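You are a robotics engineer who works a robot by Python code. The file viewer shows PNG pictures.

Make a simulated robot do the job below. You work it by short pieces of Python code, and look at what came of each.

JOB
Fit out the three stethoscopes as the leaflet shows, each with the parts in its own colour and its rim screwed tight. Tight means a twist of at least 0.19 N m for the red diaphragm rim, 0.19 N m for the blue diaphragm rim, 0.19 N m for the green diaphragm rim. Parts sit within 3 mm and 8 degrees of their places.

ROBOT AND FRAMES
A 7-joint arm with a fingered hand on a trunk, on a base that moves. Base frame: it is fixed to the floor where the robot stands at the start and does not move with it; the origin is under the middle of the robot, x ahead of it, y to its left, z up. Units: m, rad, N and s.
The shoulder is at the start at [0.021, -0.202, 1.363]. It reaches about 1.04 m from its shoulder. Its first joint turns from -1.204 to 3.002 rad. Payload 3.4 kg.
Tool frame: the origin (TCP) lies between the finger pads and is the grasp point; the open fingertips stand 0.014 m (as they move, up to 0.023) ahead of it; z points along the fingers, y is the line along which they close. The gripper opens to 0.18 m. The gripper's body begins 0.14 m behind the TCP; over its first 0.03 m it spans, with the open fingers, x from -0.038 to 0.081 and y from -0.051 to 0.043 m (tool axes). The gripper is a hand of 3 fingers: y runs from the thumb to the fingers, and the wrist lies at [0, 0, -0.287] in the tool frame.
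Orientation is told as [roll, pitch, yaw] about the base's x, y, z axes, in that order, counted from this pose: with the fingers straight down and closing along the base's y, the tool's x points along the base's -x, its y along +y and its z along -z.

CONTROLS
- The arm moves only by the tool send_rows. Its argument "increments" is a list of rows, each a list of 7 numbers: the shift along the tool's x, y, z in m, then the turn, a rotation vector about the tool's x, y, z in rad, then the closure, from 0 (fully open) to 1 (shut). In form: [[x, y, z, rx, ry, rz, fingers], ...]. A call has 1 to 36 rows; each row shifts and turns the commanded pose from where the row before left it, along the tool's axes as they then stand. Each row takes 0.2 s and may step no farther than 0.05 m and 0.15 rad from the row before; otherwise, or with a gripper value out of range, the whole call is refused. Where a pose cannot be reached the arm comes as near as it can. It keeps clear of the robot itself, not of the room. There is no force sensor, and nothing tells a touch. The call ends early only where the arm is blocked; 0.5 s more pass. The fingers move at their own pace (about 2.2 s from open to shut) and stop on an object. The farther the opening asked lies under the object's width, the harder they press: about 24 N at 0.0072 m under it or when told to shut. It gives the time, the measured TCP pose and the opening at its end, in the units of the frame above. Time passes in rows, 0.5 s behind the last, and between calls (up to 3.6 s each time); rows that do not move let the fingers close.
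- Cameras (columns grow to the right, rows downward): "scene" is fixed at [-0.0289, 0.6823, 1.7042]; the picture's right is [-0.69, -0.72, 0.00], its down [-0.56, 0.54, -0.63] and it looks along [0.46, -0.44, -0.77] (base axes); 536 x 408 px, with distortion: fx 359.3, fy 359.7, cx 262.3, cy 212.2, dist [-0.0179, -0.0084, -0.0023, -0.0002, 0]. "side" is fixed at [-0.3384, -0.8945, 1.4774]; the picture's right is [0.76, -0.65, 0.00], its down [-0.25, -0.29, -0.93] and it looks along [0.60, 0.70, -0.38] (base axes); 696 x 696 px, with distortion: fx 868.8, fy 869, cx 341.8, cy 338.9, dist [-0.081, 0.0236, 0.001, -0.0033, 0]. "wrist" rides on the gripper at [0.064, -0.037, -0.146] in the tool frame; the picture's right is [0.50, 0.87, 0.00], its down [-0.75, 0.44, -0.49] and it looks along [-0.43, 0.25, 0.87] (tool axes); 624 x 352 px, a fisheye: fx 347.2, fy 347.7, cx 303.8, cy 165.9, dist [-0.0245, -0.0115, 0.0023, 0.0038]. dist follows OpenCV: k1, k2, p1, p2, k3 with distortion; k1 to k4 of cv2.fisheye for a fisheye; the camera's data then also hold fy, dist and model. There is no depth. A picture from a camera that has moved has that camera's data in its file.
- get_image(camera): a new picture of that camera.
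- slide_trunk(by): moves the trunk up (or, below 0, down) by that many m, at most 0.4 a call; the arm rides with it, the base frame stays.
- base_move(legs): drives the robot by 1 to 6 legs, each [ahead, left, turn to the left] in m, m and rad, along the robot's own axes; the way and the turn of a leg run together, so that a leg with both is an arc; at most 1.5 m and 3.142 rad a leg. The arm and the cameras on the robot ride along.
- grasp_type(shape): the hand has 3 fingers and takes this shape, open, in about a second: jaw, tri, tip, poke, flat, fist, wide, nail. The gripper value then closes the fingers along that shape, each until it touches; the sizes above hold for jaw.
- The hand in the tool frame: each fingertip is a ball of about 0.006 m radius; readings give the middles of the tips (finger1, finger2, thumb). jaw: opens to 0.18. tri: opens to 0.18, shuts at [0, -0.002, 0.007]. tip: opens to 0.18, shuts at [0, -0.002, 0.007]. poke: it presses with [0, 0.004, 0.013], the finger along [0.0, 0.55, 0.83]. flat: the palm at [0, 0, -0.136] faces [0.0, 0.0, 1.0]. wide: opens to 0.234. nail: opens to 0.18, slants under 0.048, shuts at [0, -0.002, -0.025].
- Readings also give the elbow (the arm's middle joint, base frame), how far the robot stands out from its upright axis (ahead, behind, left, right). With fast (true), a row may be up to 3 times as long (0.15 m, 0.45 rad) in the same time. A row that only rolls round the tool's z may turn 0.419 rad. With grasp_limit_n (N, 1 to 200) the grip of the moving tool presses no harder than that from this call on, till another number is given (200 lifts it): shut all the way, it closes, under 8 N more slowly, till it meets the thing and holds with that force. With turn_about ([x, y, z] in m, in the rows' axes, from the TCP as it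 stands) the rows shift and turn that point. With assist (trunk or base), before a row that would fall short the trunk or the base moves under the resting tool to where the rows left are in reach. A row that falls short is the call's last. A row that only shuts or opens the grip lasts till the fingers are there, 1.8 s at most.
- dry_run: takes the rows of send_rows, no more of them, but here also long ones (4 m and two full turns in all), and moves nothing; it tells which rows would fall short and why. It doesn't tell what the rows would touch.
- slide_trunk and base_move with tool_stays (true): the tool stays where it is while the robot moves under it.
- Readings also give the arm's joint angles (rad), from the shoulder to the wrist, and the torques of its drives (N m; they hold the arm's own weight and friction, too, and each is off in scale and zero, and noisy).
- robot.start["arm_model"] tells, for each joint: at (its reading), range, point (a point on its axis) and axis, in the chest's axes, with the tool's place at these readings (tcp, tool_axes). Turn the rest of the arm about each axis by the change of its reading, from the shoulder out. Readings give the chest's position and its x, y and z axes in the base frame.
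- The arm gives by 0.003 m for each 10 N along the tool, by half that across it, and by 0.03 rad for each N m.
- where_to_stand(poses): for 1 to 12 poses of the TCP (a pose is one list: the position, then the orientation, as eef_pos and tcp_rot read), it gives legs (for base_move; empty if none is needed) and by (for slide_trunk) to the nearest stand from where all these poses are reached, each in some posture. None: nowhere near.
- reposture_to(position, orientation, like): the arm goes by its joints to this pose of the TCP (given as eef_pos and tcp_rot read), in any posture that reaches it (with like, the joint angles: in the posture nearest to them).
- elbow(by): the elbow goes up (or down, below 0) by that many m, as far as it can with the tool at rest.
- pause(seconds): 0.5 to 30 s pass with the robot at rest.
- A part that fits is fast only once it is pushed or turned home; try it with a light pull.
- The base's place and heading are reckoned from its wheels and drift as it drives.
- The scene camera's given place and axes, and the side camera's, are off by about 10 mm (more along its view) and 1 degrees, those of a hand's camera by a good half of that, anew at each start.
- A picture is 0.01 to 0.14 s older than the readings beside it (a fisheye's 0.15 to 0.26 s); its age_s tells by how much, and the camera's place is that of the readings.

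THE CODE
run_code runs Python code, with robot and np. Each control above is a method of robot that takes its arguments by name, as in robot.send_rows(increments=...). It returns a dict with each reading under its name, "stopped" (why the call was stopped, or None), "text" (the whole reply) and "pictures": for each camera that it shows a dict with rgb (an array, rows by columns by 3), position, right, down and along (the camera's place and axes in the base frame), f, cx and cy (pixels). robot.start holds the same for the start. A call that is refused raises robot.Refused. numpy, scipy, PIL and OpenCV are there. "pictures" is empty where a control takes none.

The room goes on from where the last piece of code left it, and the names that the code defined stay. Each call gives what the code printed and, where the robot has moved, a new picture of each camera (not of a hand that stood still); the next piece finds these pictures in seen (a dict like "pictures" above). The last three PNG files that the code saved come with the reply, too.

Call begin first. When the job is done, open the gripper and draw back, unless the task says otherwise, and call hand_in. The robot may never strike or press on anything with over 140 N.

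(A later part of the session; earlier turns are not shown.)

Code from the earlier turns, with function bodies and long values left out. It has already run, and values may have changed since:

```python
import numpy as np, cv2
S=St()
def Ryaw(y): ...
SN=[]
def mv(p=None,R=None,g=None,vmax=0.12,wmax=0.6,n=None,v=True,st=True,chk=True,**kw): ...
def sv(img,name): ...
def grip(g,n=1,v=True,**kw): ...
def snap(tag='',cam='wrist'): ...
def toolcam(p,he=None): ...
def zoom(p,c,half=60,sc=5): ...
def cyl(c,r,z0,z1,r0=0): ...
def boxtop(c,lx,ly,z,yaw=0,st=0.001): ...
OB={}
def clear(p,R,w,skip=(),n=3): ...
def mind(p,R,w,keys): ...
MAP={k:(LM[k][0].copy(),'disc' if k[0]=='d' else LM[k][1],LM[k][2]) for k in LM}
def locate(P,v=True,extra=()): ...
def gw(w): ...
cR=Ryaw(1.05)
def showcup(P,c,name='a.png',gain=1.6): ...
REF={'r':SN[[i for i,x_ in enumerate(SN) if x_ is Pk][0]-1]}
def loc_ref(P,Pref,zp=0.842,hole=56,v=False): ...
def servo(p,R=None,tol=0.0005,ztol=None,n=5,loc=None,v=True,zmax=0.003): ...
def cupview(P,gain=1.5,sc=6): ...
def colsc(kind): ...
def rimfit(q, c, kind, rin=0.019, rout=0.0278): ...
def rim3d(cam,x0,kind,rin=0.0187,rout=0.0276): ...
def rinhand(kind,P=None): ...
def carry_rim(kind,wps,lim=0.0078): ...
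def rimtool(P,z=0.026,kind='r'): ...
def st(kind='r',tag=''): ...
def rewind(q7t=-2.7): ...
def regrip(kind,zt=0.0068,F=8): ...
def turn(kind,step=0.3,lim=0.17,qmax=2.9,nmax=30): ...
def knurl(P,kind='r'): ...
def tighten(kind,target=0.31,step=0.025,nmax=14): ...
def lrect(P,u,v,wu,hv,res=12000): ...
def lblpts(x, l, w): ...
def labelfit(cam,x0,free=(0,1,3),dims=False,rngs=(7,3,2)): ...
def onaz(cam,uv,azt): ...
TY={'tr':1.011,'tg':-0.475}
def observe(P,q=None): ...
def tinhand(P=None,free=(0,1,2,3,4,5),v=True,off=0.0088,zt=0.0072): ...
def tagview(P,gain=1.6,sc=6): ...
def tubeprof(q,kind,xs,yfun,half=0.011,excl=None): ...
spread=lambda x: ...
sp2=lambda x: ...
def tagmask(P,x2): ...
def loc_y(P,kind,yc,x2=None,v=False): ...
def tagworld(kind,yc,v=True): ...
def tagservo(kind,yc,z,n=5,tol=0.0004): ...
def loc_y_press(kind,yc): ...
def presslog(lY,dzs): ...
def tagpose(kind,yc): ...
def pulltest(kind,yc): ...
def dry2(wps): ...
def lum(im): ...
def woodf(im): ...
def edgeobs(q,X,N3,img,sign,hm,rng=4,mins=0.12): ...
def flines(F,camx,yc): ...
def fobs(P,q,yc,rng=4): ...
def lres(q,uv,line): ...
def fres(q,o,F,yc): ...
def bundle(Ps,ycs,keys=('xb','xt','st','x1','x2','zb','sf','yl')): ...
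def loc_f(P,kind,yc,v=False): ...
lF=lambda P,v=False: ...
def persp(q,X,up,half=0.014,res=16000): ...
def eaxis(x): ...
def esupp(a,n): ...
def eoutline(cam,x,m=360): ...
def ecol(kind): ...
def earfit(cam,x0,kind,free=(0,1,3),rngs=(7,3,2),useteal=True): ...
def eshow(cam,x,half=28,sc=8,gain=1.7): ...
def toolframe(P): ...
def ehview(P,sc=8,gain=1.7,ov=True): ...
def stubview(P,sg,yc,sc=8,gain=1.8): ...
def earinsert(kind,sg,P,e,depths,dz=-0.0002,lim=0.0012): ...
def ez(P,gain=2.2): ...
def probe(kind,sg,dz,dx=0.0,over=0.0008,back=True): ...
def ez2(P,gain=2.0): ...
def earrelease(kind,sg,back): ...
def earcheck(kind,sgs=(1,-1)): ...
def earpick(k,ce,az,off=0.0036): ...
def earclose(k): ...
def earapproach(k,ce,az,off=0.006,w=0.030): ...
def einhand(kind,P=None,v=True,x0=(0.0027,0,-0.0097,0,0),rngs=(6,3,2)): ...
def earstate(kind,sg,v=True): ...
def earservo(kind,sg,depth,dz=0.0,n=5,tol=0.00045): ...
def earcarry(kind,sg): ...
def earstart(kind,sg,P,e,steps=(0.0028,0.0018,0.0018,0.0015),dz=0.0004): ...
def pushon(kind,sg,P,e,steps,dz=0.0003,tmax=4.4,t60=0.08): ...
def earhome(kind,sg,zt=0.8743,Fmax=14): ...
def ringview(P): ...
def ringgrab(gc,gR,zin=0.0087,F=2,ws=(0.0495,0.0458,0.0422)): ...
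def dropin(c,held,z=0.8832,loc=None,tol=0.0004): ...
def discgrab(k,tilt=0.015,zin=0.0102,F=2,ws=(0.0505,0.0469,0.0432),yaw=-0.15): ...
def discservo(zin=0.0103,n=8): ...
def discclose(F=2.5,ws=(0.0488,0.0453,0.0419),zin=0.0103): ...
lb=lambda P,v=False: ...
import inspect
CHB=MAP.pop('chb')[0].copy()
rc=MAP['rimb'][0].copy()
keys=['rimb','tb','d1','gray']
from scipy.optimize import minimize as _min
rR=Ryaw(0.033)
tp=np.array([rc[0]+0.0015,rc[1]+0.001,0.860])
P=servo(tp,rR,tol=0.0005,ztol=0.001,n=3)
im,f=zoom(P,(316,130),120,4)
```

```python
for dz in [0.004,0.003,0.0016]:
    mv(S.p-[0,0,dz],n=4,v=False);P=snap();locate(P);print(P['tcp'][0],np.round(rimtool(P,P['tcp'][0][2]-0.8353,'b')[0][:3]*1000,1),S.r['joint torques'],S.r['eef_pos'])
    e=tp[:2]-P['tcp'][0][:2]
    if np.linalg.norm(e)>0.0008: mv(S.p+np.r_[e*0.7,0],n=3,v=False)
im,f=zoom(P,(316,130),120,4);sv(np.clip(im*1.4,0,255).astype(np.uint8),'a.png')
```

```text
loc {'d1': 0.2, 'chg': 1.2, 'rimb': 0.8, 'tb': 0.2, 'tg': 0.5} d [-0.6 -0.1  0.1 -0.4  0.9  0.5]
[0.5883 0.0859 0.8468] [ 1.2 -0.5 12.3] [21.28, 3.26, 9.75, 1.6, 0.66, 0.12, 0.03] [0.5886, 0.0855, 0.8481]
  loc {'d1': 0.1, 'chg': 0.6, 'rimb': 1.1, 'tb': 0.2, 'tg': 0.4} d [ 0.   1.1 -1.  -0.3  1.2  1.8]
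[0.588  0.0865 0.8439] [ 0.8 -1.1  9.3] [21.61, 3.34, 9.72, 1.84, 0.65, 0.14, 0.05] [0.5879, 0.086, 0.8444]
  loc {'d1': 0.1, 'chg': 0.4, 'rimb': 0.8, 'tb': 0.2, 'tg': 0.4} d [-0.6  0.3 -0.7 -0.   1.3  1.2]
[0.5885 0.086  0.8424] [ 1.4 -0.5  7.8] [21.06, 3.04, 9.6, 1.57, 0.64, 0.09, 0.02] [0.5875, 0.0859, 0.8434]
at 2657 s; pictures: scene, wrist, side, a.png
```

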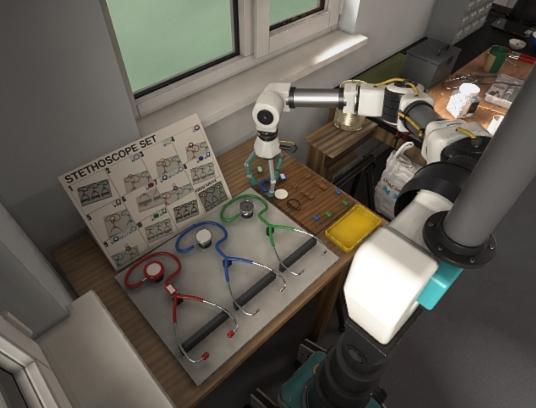

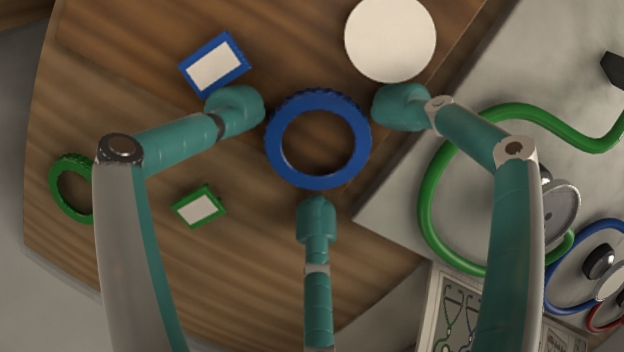

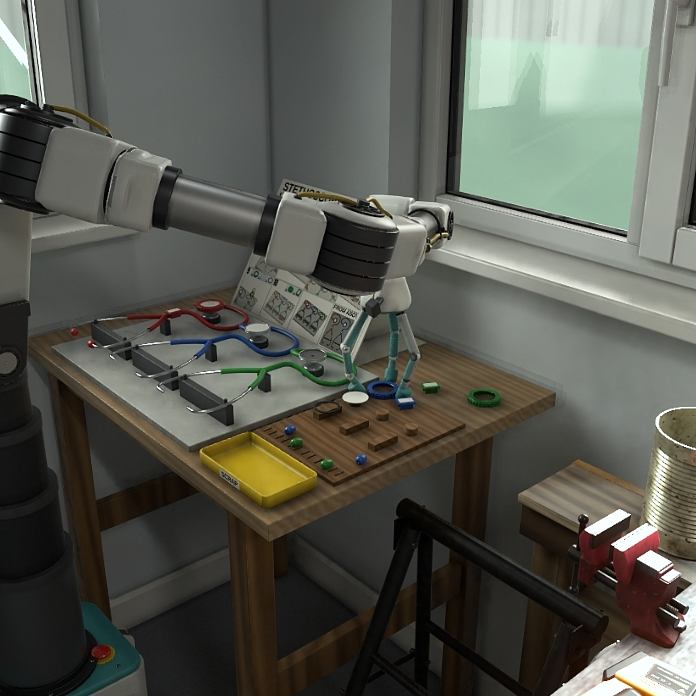

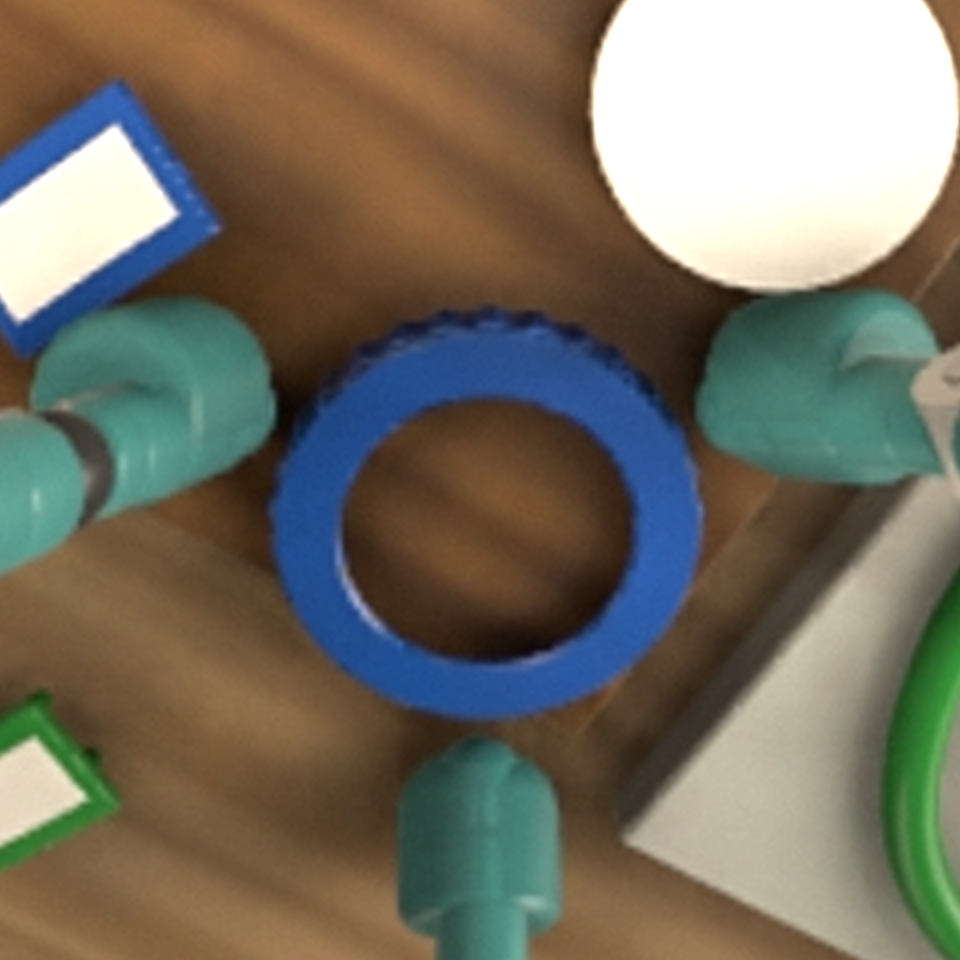

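```python
mv(S.p-[0.0004,0,0.0007],n=3,v=False);P=snap();locate(P);print(P['tcp'][0],np.round(rimtool(P,0.007,'b')[0][:3]*1000,1),S.r['joint torques'])
grip(gw(0.059),1,grasp_limit_n=5);grip(gw(0.050),3,grasp_limit_n=5);rinhand('b')
del MAP['rimb'];OB.pop('rimb')
mv(S.p+[0,0,0.004],n=4,v=False);P,x=rinhand('b');print(locate(P)[0])
robot.pause(seconds=1.5);P,x=rinhand('b')
im,f=zoom(P,(316,130),120,4);sv(np.clip(im*1.4,0,255).astype(np.uint8),'a.png')
```

```text
loc {'d1': 0.1, 'chg': 0.6, 'rimb': 0.9, 'tb': 0.2, 'tg': 0.4} d [-0.7  0.2 -0.8 -0.2  1.2  1.1]
[0.5881 0.0864 0.8421] [ 1.  -0.9  7.4] [20.88, 3.75, 9.55, 1.43, 0.68, 0.2, 0.01]
g 0.6722222222222223 w 0.0601 [[0.0326, 0.0181, 0.0066], [-0.0313, 0.0177, 0.0076], [0.0001, -0.0362, 0.0068]]
g 0.7222222222222222 w 0.0533 [[0.0297, 0.0176, 0.0071], [-0.027, 0.016, 0.0071], [0.0, -0.0326, 0.0073]]
rim in hand mm [0.4 0.3 6.7] tilt [-0.014 -0.007] w 0.0533 tq7 -0.04
rim in hand mm [0.4 0.4 6.8] tilt [-0.014 -0.   ] w 0.0533 tq7 0.02
  loc {'d1': 0.1, 'chg': 0.2, 'tb': 0.1, 'tg': 0.4} d [-0.6  0.9 -0.2  0.3  0.4  2. ]
[0.5888 0.0857 0.8454]
rim in hand mm [0.2 0.3 6.7] tilt [-0.015 -0.002] w 0.0533 tq7 0.02
at 2671 s; pictures: scene, wrist, side, a.png
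```

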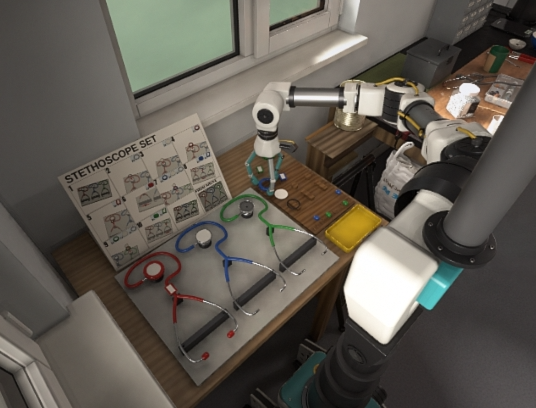

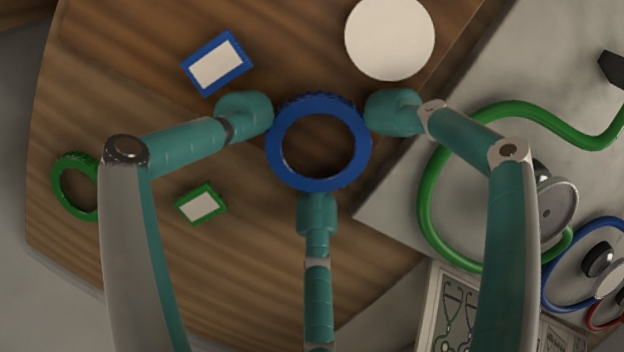

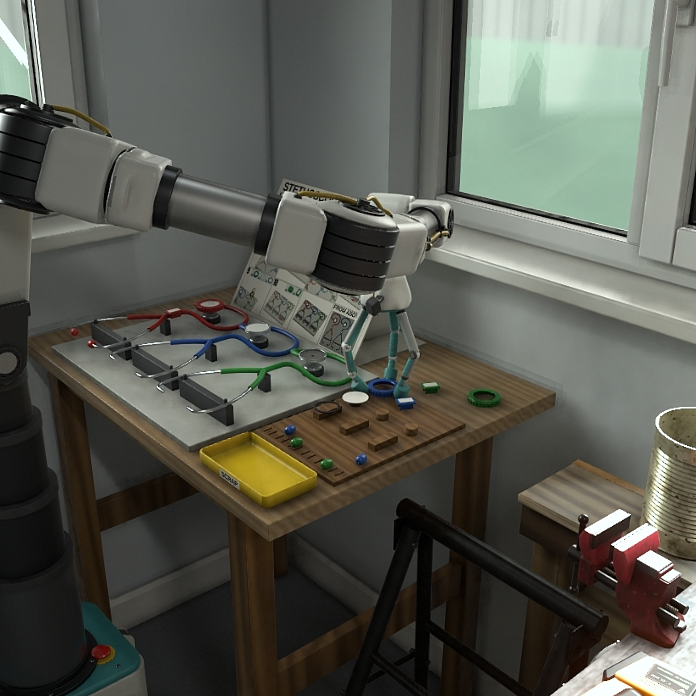

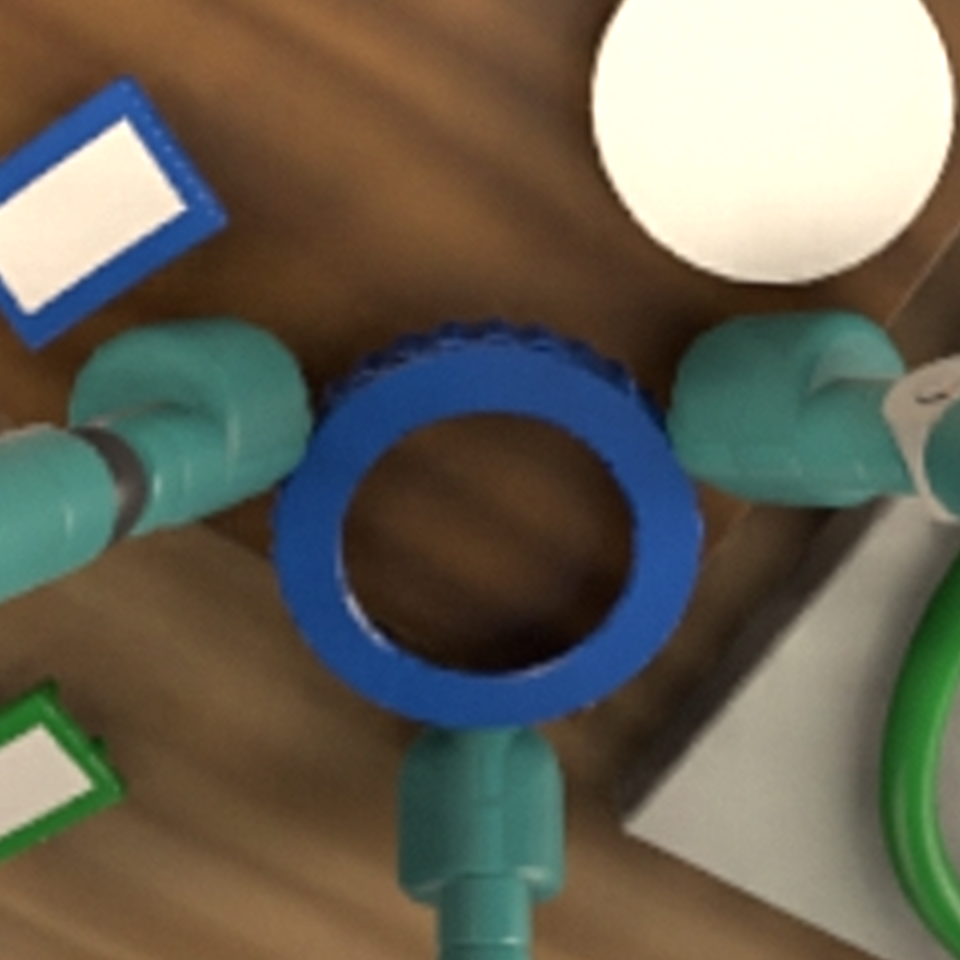

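```python
ok=carry_rim('b',[([S.p[0],S.p[1],0.875],0.033),([0.565,0.10,0.906],0.2),([0.535,0.22,0.908],0.65),([0.5385,0.3869,0.904],1.05)])
print(ok)
def lb2(P,v=True): return loc_ref(P,REF['b2'],hole=66,v=v)
P=snap();print(lb2(P)[0]);P,xr=rinhand('b',P);showcup(P,CHB)
```

```text
rim in hand mm [ 1.1 -0.3  5.8] tilt [-0.019  0.028] w 0.0532 tq7 0.0
rim in hand mm [ 0.9 -0.2  6.4] tilt [-0.01  -0.008] w 0.0537 tq7 0.01
rim in hand mm [ 0.5 -0.1  8.3] tilt [-0.021 -0.022] w 0.0532 tq7 0.02
CREEP
False
  ref n 104 med 8.16 d [-0.8  1.6 -1.2 -0.1  0.4 -1.4]
[0.5364 0.2202 0.9026]
rim in hand mm [ 0.5 -0.   8.3] tilt [-0.018 -0.023] w 0.0532 tq7 0.02
at 2686 s; pictures: scene, wrist, side, a.png
```

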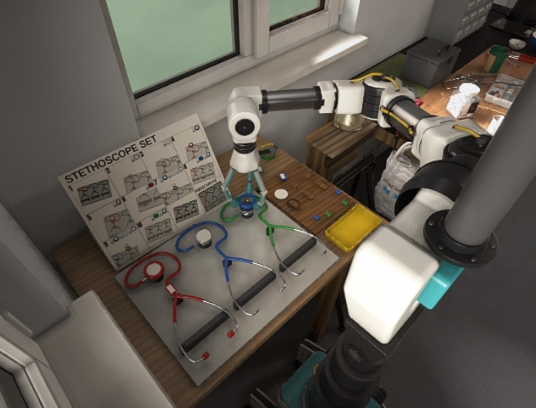

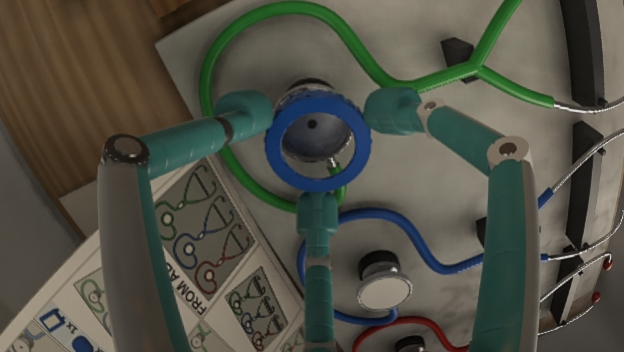

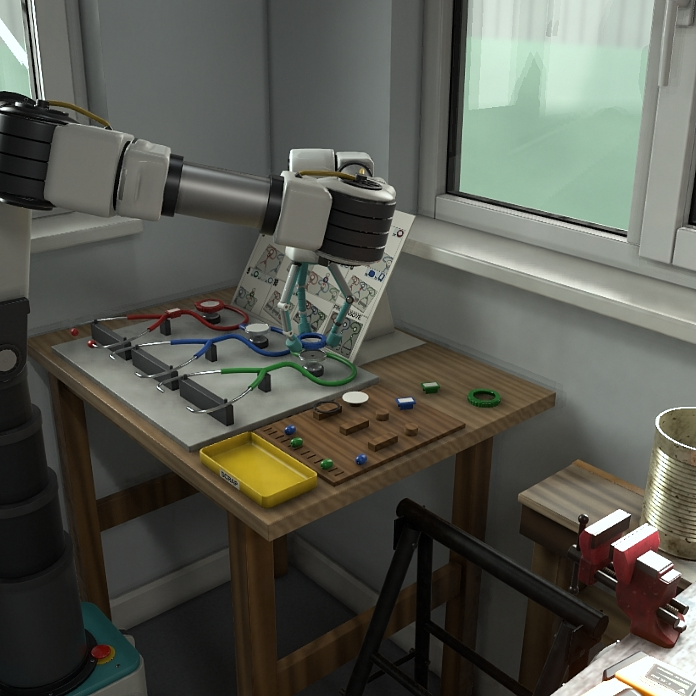

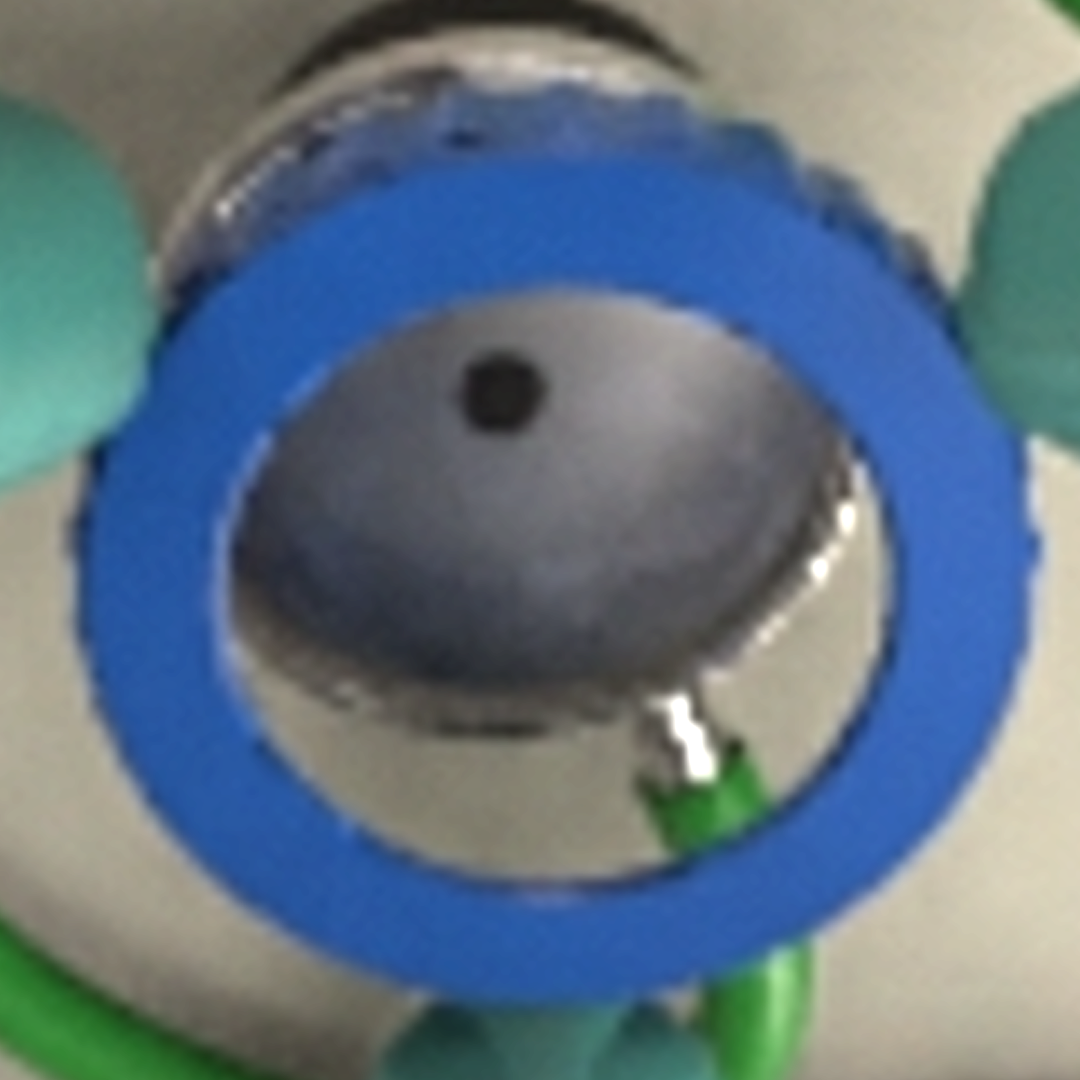

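```python
L=SN[-6:]
def rimpx(P,kind='b'):
    f=P['rgb'].astype(float)
    v=f[...,2]-f[...,0] if kind=='b' else f[...,1]-f[...,0]
    col=v[:,312:323].mean(1);lv=np.median(col[178:188]);
    def cross(a,b):
        s=col[a:b]-lv/2;i=np.nonzero(s[:-1]*s[1:]<0)[0]
        return [round(a+j+s[j]/(s[j]-s[j+1]),2) for j in i]
    return cross(95,125),cross(168,184),cross(186,196)
for p_ in L: print(rimpx(p_))
sv(np.hstack([cupview(p_,1.5,4) for p_ in (L[0],L[3],L[-1])]),'a.png')
```

```text
([112.21], [178.44], [192.7])
([112.45], [178.71], [193.01])
([111.49], [178.9], [192.52])
([111.3], [179.53], [193.0])
([112.24], [179.04], [192.07])
([112.23], [179.04], [192.0])
at 2686 s; pictures: a.png
```

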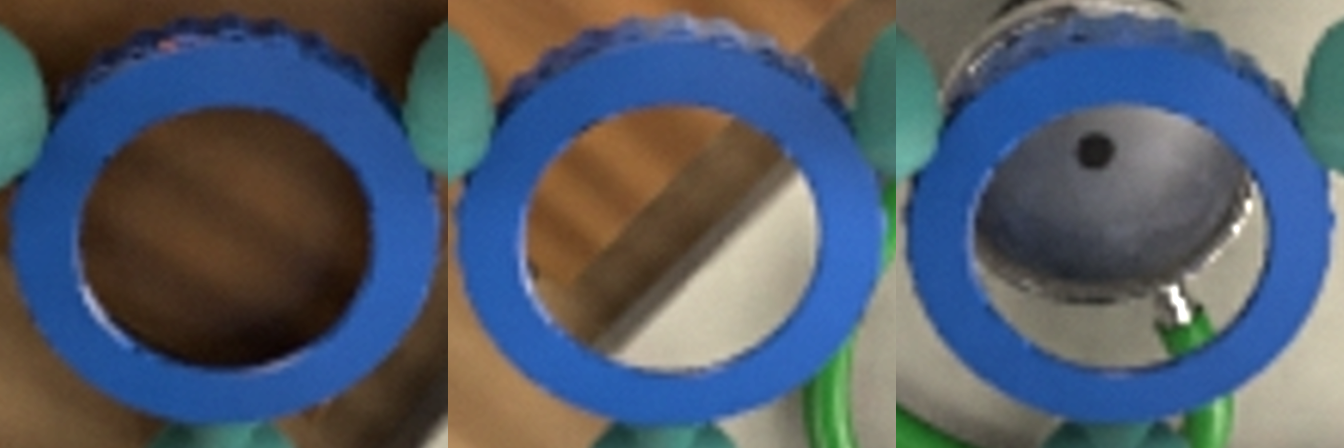

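```python
mv([0.5385,0.3869,0.904],Ryaw(1.05),vmax=0.06,v=False)
P=snap();print(rimpx(P),lb2(P)[0])
held=np.array([0.0004,0.0001,0])
tp=CHB-cR@held*[1,1,0];tp[2]=0.8875
mv(S.p+(tp+[0,0,0.002]-P['tcp'][0]),vmax=0.02,v=False)
P=servo(tp,cR,tol=0.0004,ztol=0.001,n=6,loc=lb2,zmax=0.003)
print(rimpx(P),P['tcp'][0],S.r['joint torques'],S.r['joint angles']);rinhand('b',P);showcup(P,CHB)
```

```text
ref n 160 med 0.33 d [-0.7 -1.3  0.2 -0.4  2.9 -0.8]
([111.52], [176.11], [191.97]) [0.5401 0.3868 0.9007]
  servo err mm [-0.79  0.42 -1.08] mrad [-2.1 -0.6 -3.2]
  servo err mm [ 0.67  0.25 -1.08] mrad [-2.3 -0.9 -3.5]
  servo err mm [ 0.78 -0.01 -0.01] mrad [-2.4 -0.7 -3.4]
  servo err mm [-0.22 -0.54  0.08] mrad [-2.2 -0.6 -3.1]
  servo err mm [0.56 0.01 0.15] mrad [-2.5 -0.7 -3.5]
  servo err mm [0.02 0.37 0.33] mrad [-2.4 -0.4 -3.5]
([112.64], [179.07], [192.26]) [0.5401 0.3872 0.8872] [24.05, -1.52, 9.86, 1.96, 0.68, 0.1, 0.03] [1.309, 0.272, -1.461, 1.382, -1.843, 1.552, 1.623]
rim in hand mm [ 0.5 -0.4  7.6] tilt [-0.012 -0.008] w 0.0532 tq7 0.03
at 2710 s; pictures: scene, wrist, side, a.png
```

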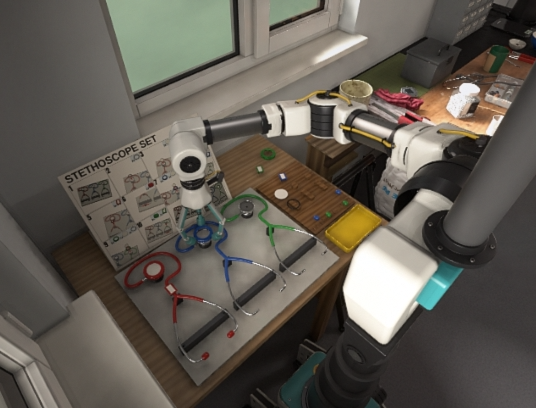

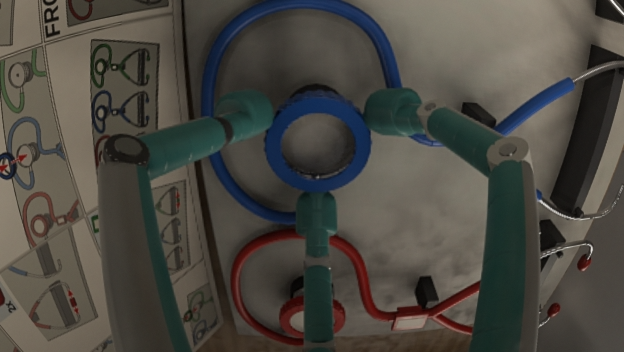

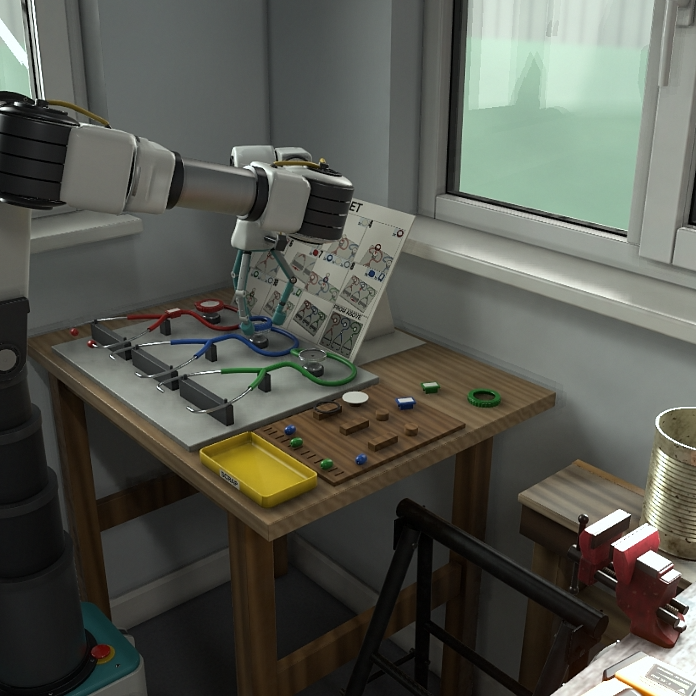

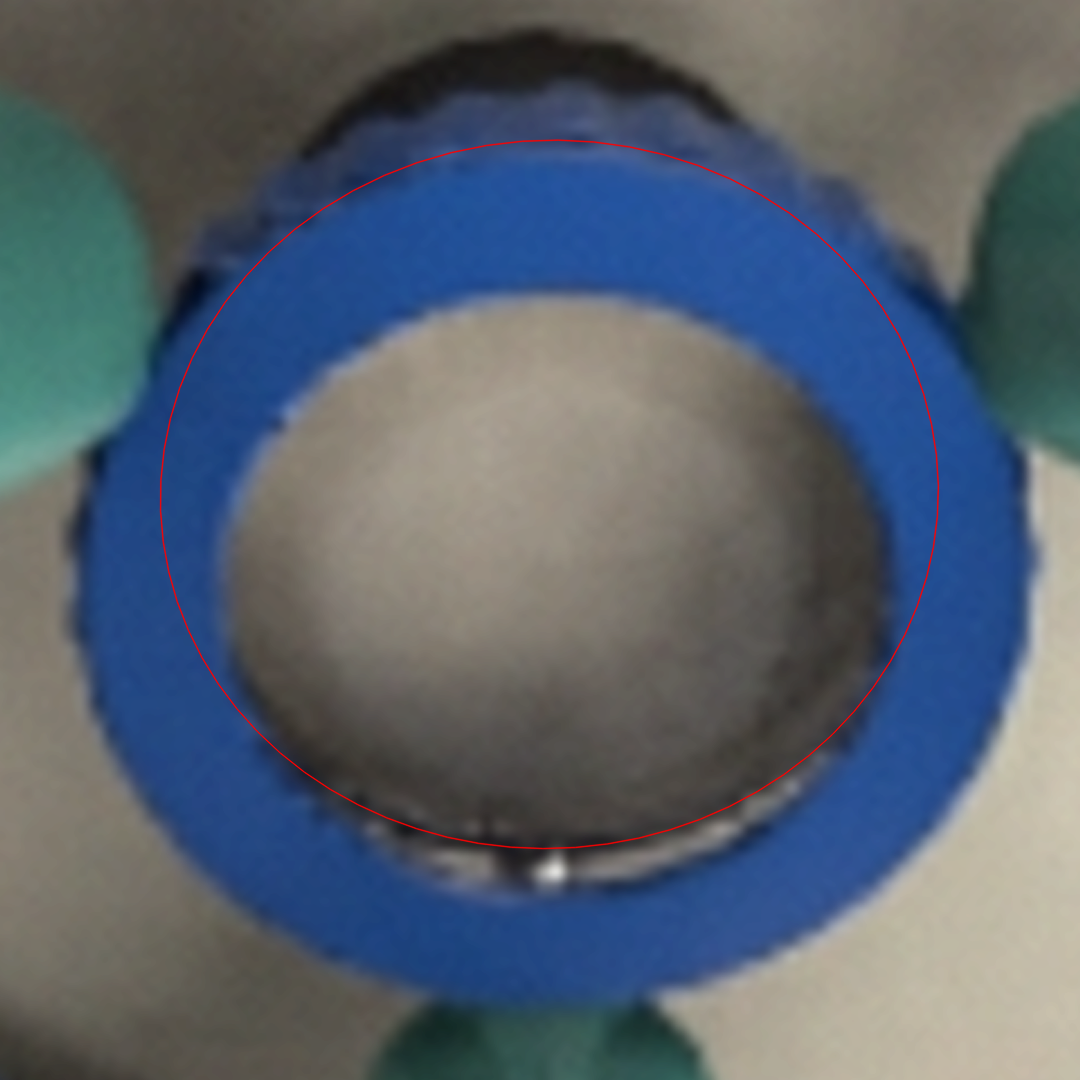

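```python
def rimdown(kind,loc,tp,steps,zstop=0.8773):
    z=SN[-1]['tcp'][0][2];zc=S.p[2];lag=0
    for dz in steps:
        e=tp[:2]-SN[-1]['tcp'][0][:2]
        mv(S.p+np.r_[np.clip(e*0.4,-0.0004,0.0004)*(z>0.884),-dz],n=3,v=False);P=snap();loc(P,False);x=rim3d(toolcam(P),[0,0,0.007,0,0],kind)
        z1=P['tcp'][0][2];lag+=dz-(z-z1);z=z1
        print('cz %.4f'%S.p[2],'tcp',P['tcp'][0],'lag %.1f'%(lag*1000),'rim',np.round(x[:3]*1000,1),np.round(x[3:],3),rimpx(P,kind),S.r['joint torques'])
        if lag>0.0011 or z<zstop: break
    return P
P=rimdown('b',lb2,tp,[0.002,0.0015,0.0012,0.0012,0.0012,0.0012,0.0012,0.001]);showcup(P,CHB)
```

```text
cz 0.8893 tcp [0.5407 0.3868 0.8849] lag -0.3 rim [ 0.8 -0.5  7.5] [-0.009 -0.016] ([111.9], [178.22], [191.86]) [23.58, -0.96, 9.94, 1.71, 0.67, 0.1, 0.05]
cz 0.8878 tcp [0.5406 0.3871 0.8839] lag 0.2 rim [ 1.2 -0.7  7.1] [-0.013 -0.022] ([111.32], [178.44], [191.88]) [23.69, -1.21, 9.8, 1.98, 0.7, 0.15, 0.07]
cz 0.8866 tcp [0.5405 0.3874 0.8829] lag 0.4 rim [ 1.1 -0.7  7.1] [-0.011 -0.025] ([111.45], [178.4], [191.95]) [23.84, -1.16, 9.72, 2.35, 0.67, 0.11, 0.02]
cz 0.8854 tcp [0.5405 0.3875 0.8811] lag -0.2 rim [ 1.2 -0.7  7.1] [-0.009 -0.027] ([111.41], [178.66], [191.91]) [24.25, -1.68, 9.77, 1.83, 0.7, 0.11, 0.02]
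cz 0.8842 tcp [0.5407 0.3874 0.8799] lag -0.1 rim [ 1.1 -0.6  7.1] [-0.012 -0.028] ([111.49], [178.87], [192.26]) [24.3, -0.91, 9.72, 1.74, 0.5, 0.11, 0.06]
cz 0.8830 tcp [0.5404 0.3877 0.8778] lag -1.0 rim [ 1.2 -0.3  7.3] [-0.011 -0.022] ([111.62], [178.7], [191.89]) [24.85, -0.32, 10.54, 1.4, 0.31, 0.17, 0.0]
cz 0.8818 tcp [0.54   0.3871 0.8777] lag -0.0 rim [ 0.7 -0.3  7.1] [-0.005 -0.022] ([95.09, 112.97], [179.62], [192.82]) [23.76, -0.06, 9.73, 1.74, 0.44, 0.58, 0.08]
cz 0.8808 tcp [0.5399 0.3877 0.8771] lag 0.5 rim [ 1.1 -0.8  6.5] [-0.004 -0.023] ([111.97], [179.34], [192.53]) [22.31, -1.82, 8.81, 2.01, 0.7, 0.26, 0.03]
at 2732 s; pictures: scene, wrist, side, a.png
```

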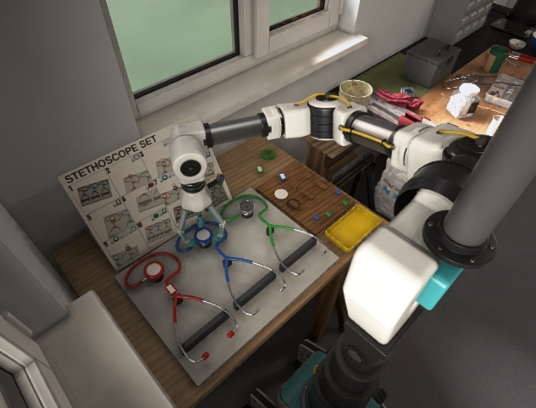

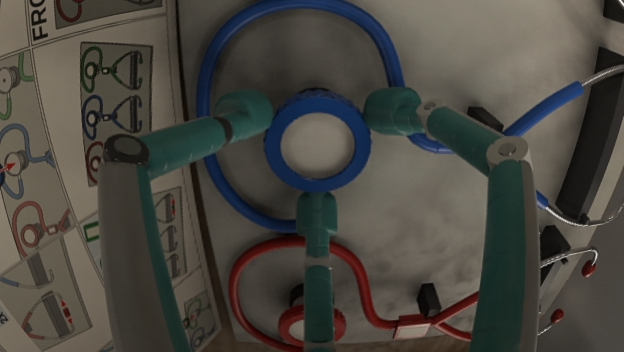

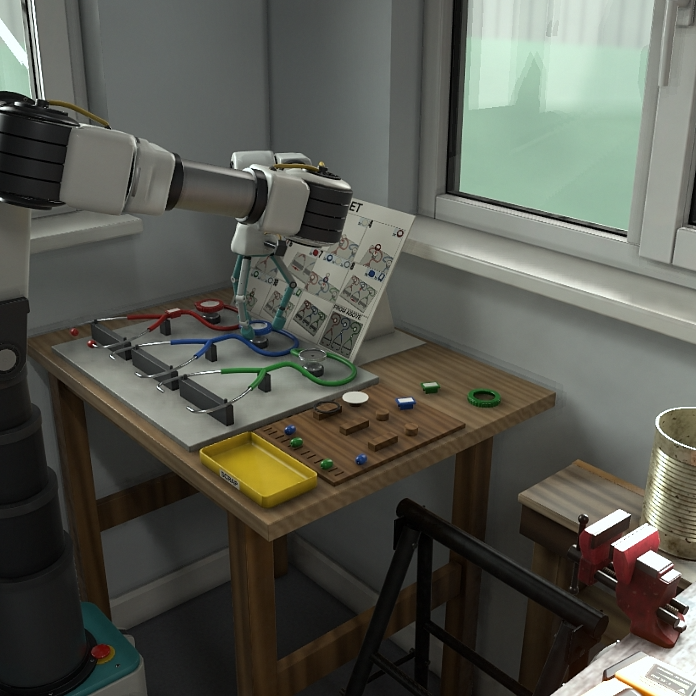

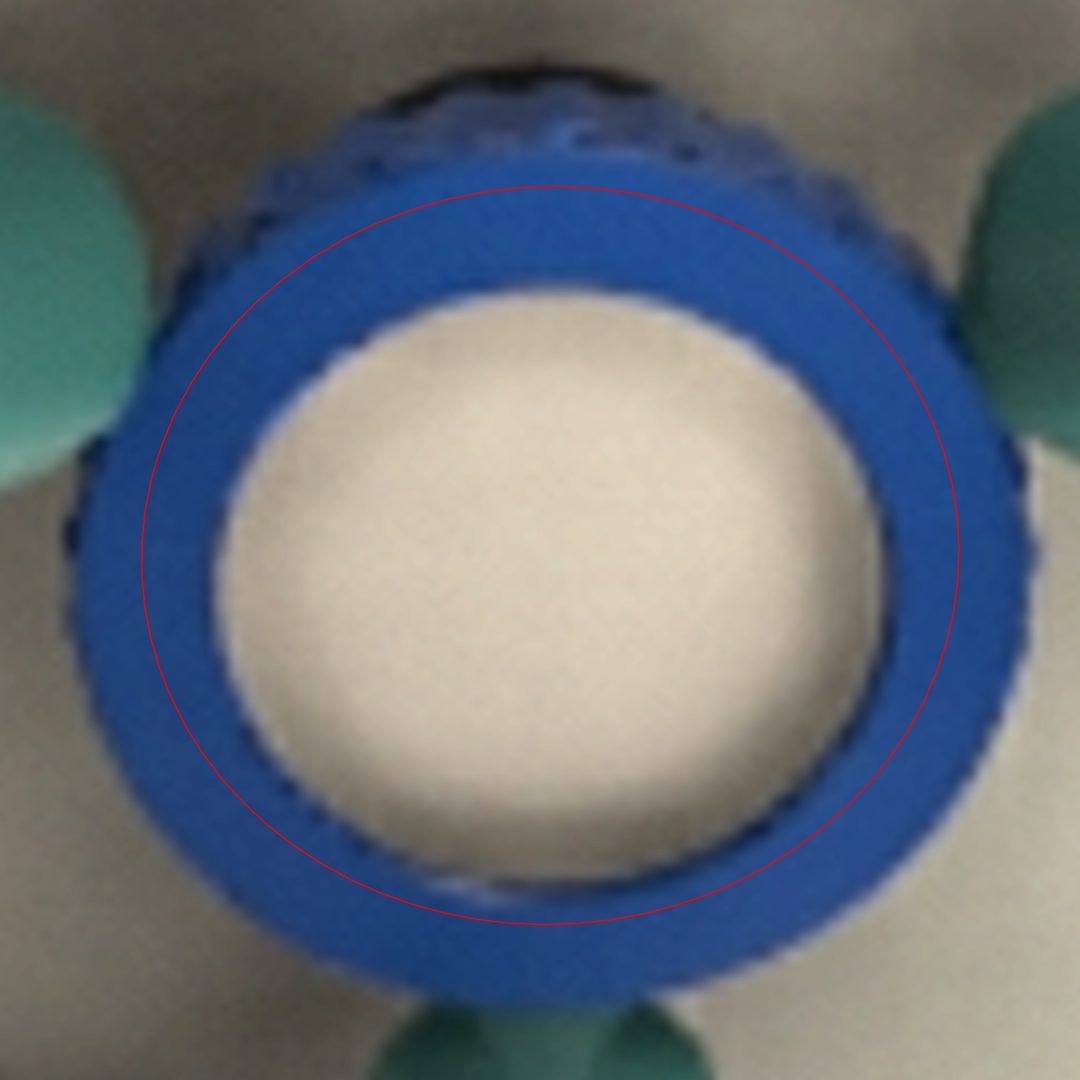

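```python
LL,t7=turn('b',step=0.25,lim=0.16);st('b')
sv(np.hstack([cupview(p_,1.5,3) for p_ in LL]),'a.png')
```

```text
[(1.862, 0.08), (2.105, 0.05), (2.358, 0.05), (2.599, 0.05), (2.85, 0.05)]
 cz 0.8806 ez 0.8772 yaw -0.191 rim [ 1.5 -1.4  5.2] w 0.0534 q7 2.85 tq [23.45, -2.22, 9.7, 2.76, 0.81, -0.12, 0.05]
at 2749 s; pictures: scene, wrist, side, a.png
```

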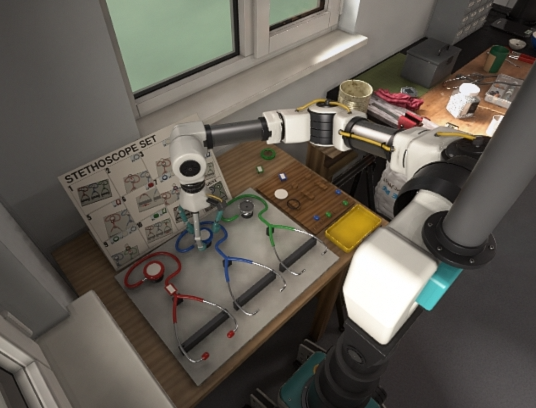

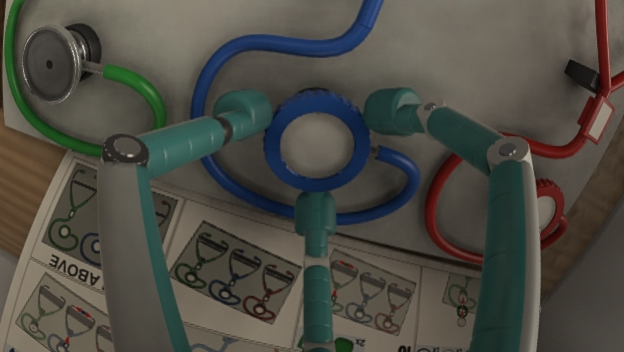

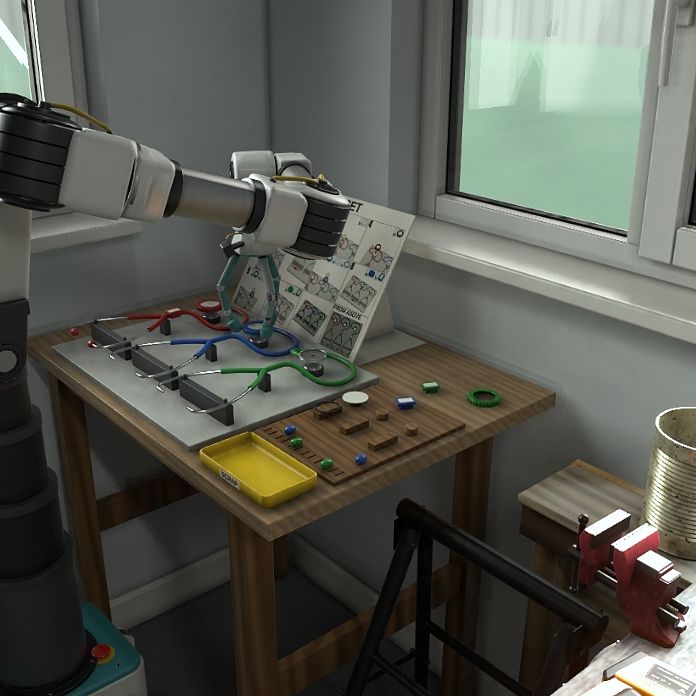

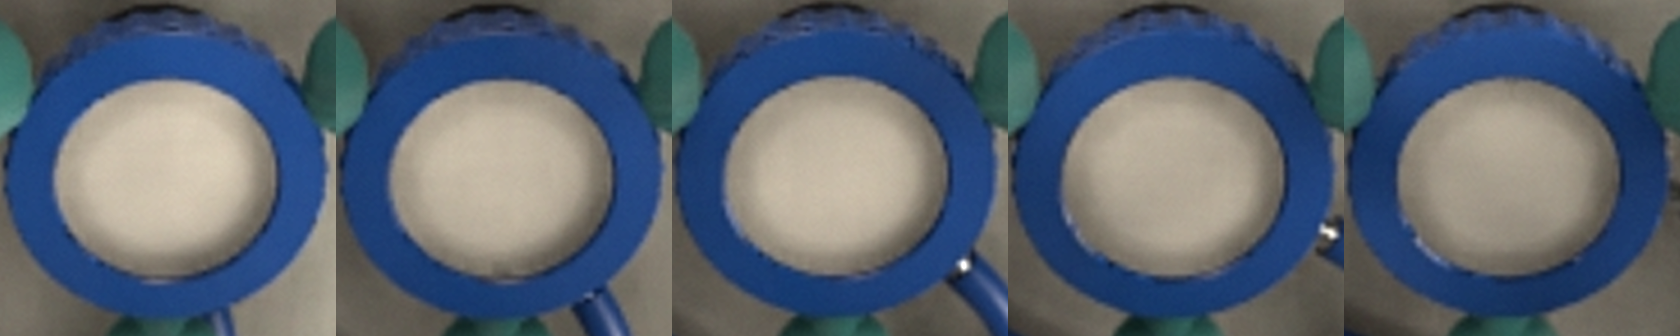

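```python
grip(gw(0.068),2,v=False);P=st('b','open')
mv(S.p+[0,0,0.02],vmax=0.04,v=False);rewind();print(S.r['joint angles'],S.r['eef_pos'])
P=regrip('b');showcup(P,CHB) if 'q' in P else sv(cupview(P,1.5,8),'a.png')
```

```text
open cz 0.8806 ez 0.8763 yaw -0.193 rim [ 1.7 -1.3  4.6] w 0.0676 q7 2.85 tq [23.77, -1.01, 9.81, 2.55, 0.72, 0.12, -0.01]
[1.454, 0.267, -1.648, 1.379, -1.681, 1.44, -2.66] [0.5394, 0.3873, 0.8971]
 rim off [-0.9 -0.8 -1.5]
 rim off [-0.5  0.1 -0.5]
g 0.7333333333333334 w 0.0528 [[0.0277, 0.0163, 0.0068], [-0.0278, 0.0165, 0.0072], [0.0004, -0.0315, 0.0075]]
 cz 0.8811 ez 0.8774 yaw -0.92 rim [ 0.4 -0.3  6.8] w 0.0528 q7 -2.663 tq [24.9, -1.15, 10.72, 0.56, 0.6, -0.03, 0.08]
at 2786 s; pictures: scene, wrist, side, a.png
```

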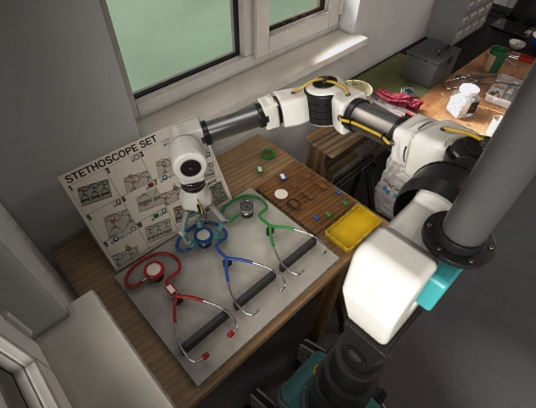

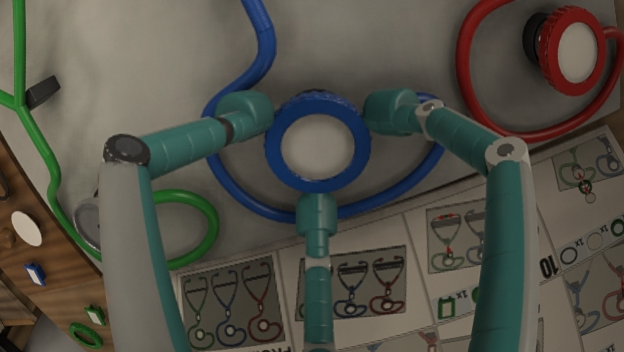

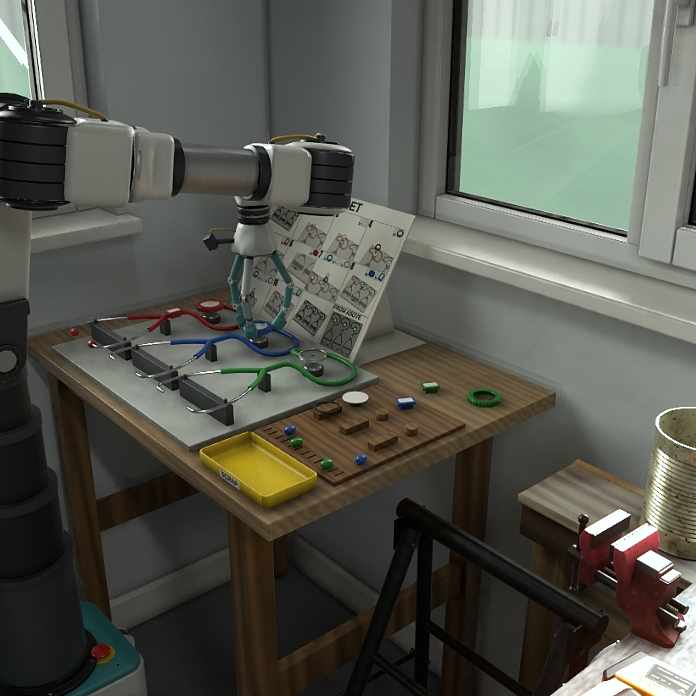

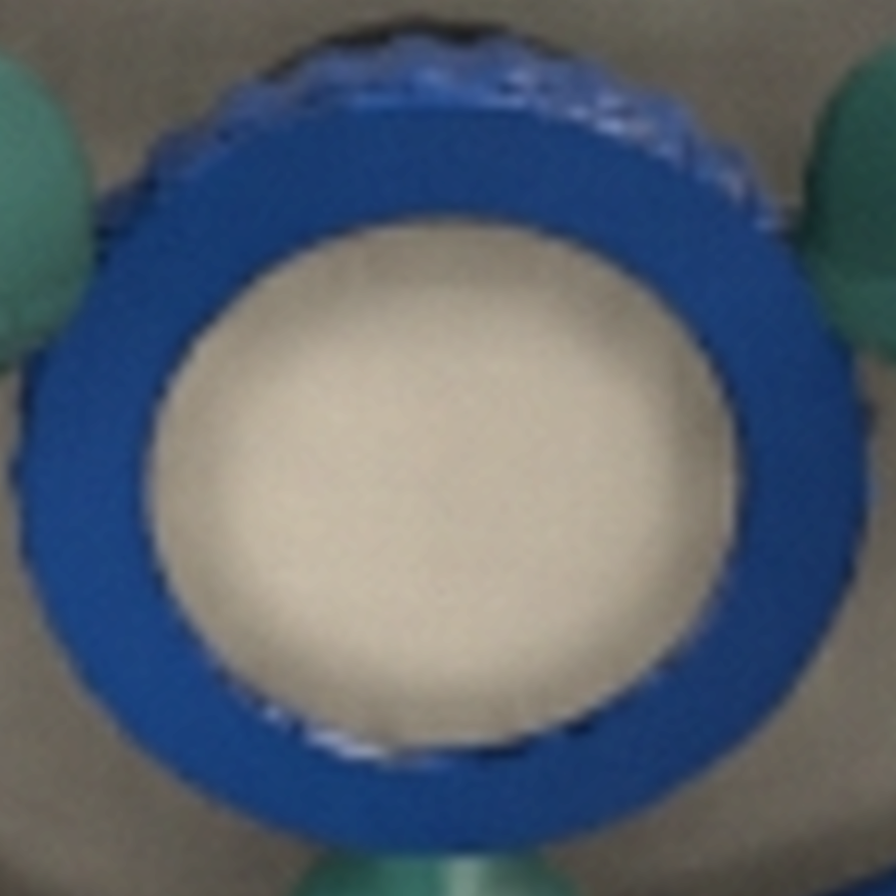

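```python
mv(S.p-[0,0,0.0009],n=3,v=False);st('b')
LL,t7=turn('b',step=0.3,lim=0.16);st('b')
ims=[cupview(p_,1.5,2) for p_ in LL];ims+= [0*ims[0]]*((-len(ims))%6)
sv(np.vstack([np.hstack(ims[i:i+6]) for i in range(0,len(ims),6)]),'a.png')
```

```text
cz 0.8802 ez 0.8772 yaw -0.923 rim [ 0.6 -0.2  6.7] w 0.0528 q7 -2.663 tq [24.52, -0.84, 10.15, 0.36, 0.39, 0.02, 0.01]
[(-2.374, 0.07), (-2.068, 0.09), (-1.773, 0.07), (-1.475, 0.06), (-1.173, 0.09), (-0.873, 0.11), (-0.578, 0.0), (-0.283, 0.1), (0.014, 0.03), (0.309, 0.04), (0.613, 0.04), (0.906, 0.04), (1.201, 0.06), (1.501, 0.05), (1.794, 0.08), (2.089, 0.06), (2.384, 0.02), (2.684, 0.03)]
 cz 0.8795 ez 0.8761 yaw -0.035 rim [ 0.9 -0.5  5.5] w 0.053 q7 2.684 tq [23.86, -1.26, 10.03, 2.57, 0.61, 0.05, 0.03]
at 2844 s; pictures: scene, wrist, side, a.png
```

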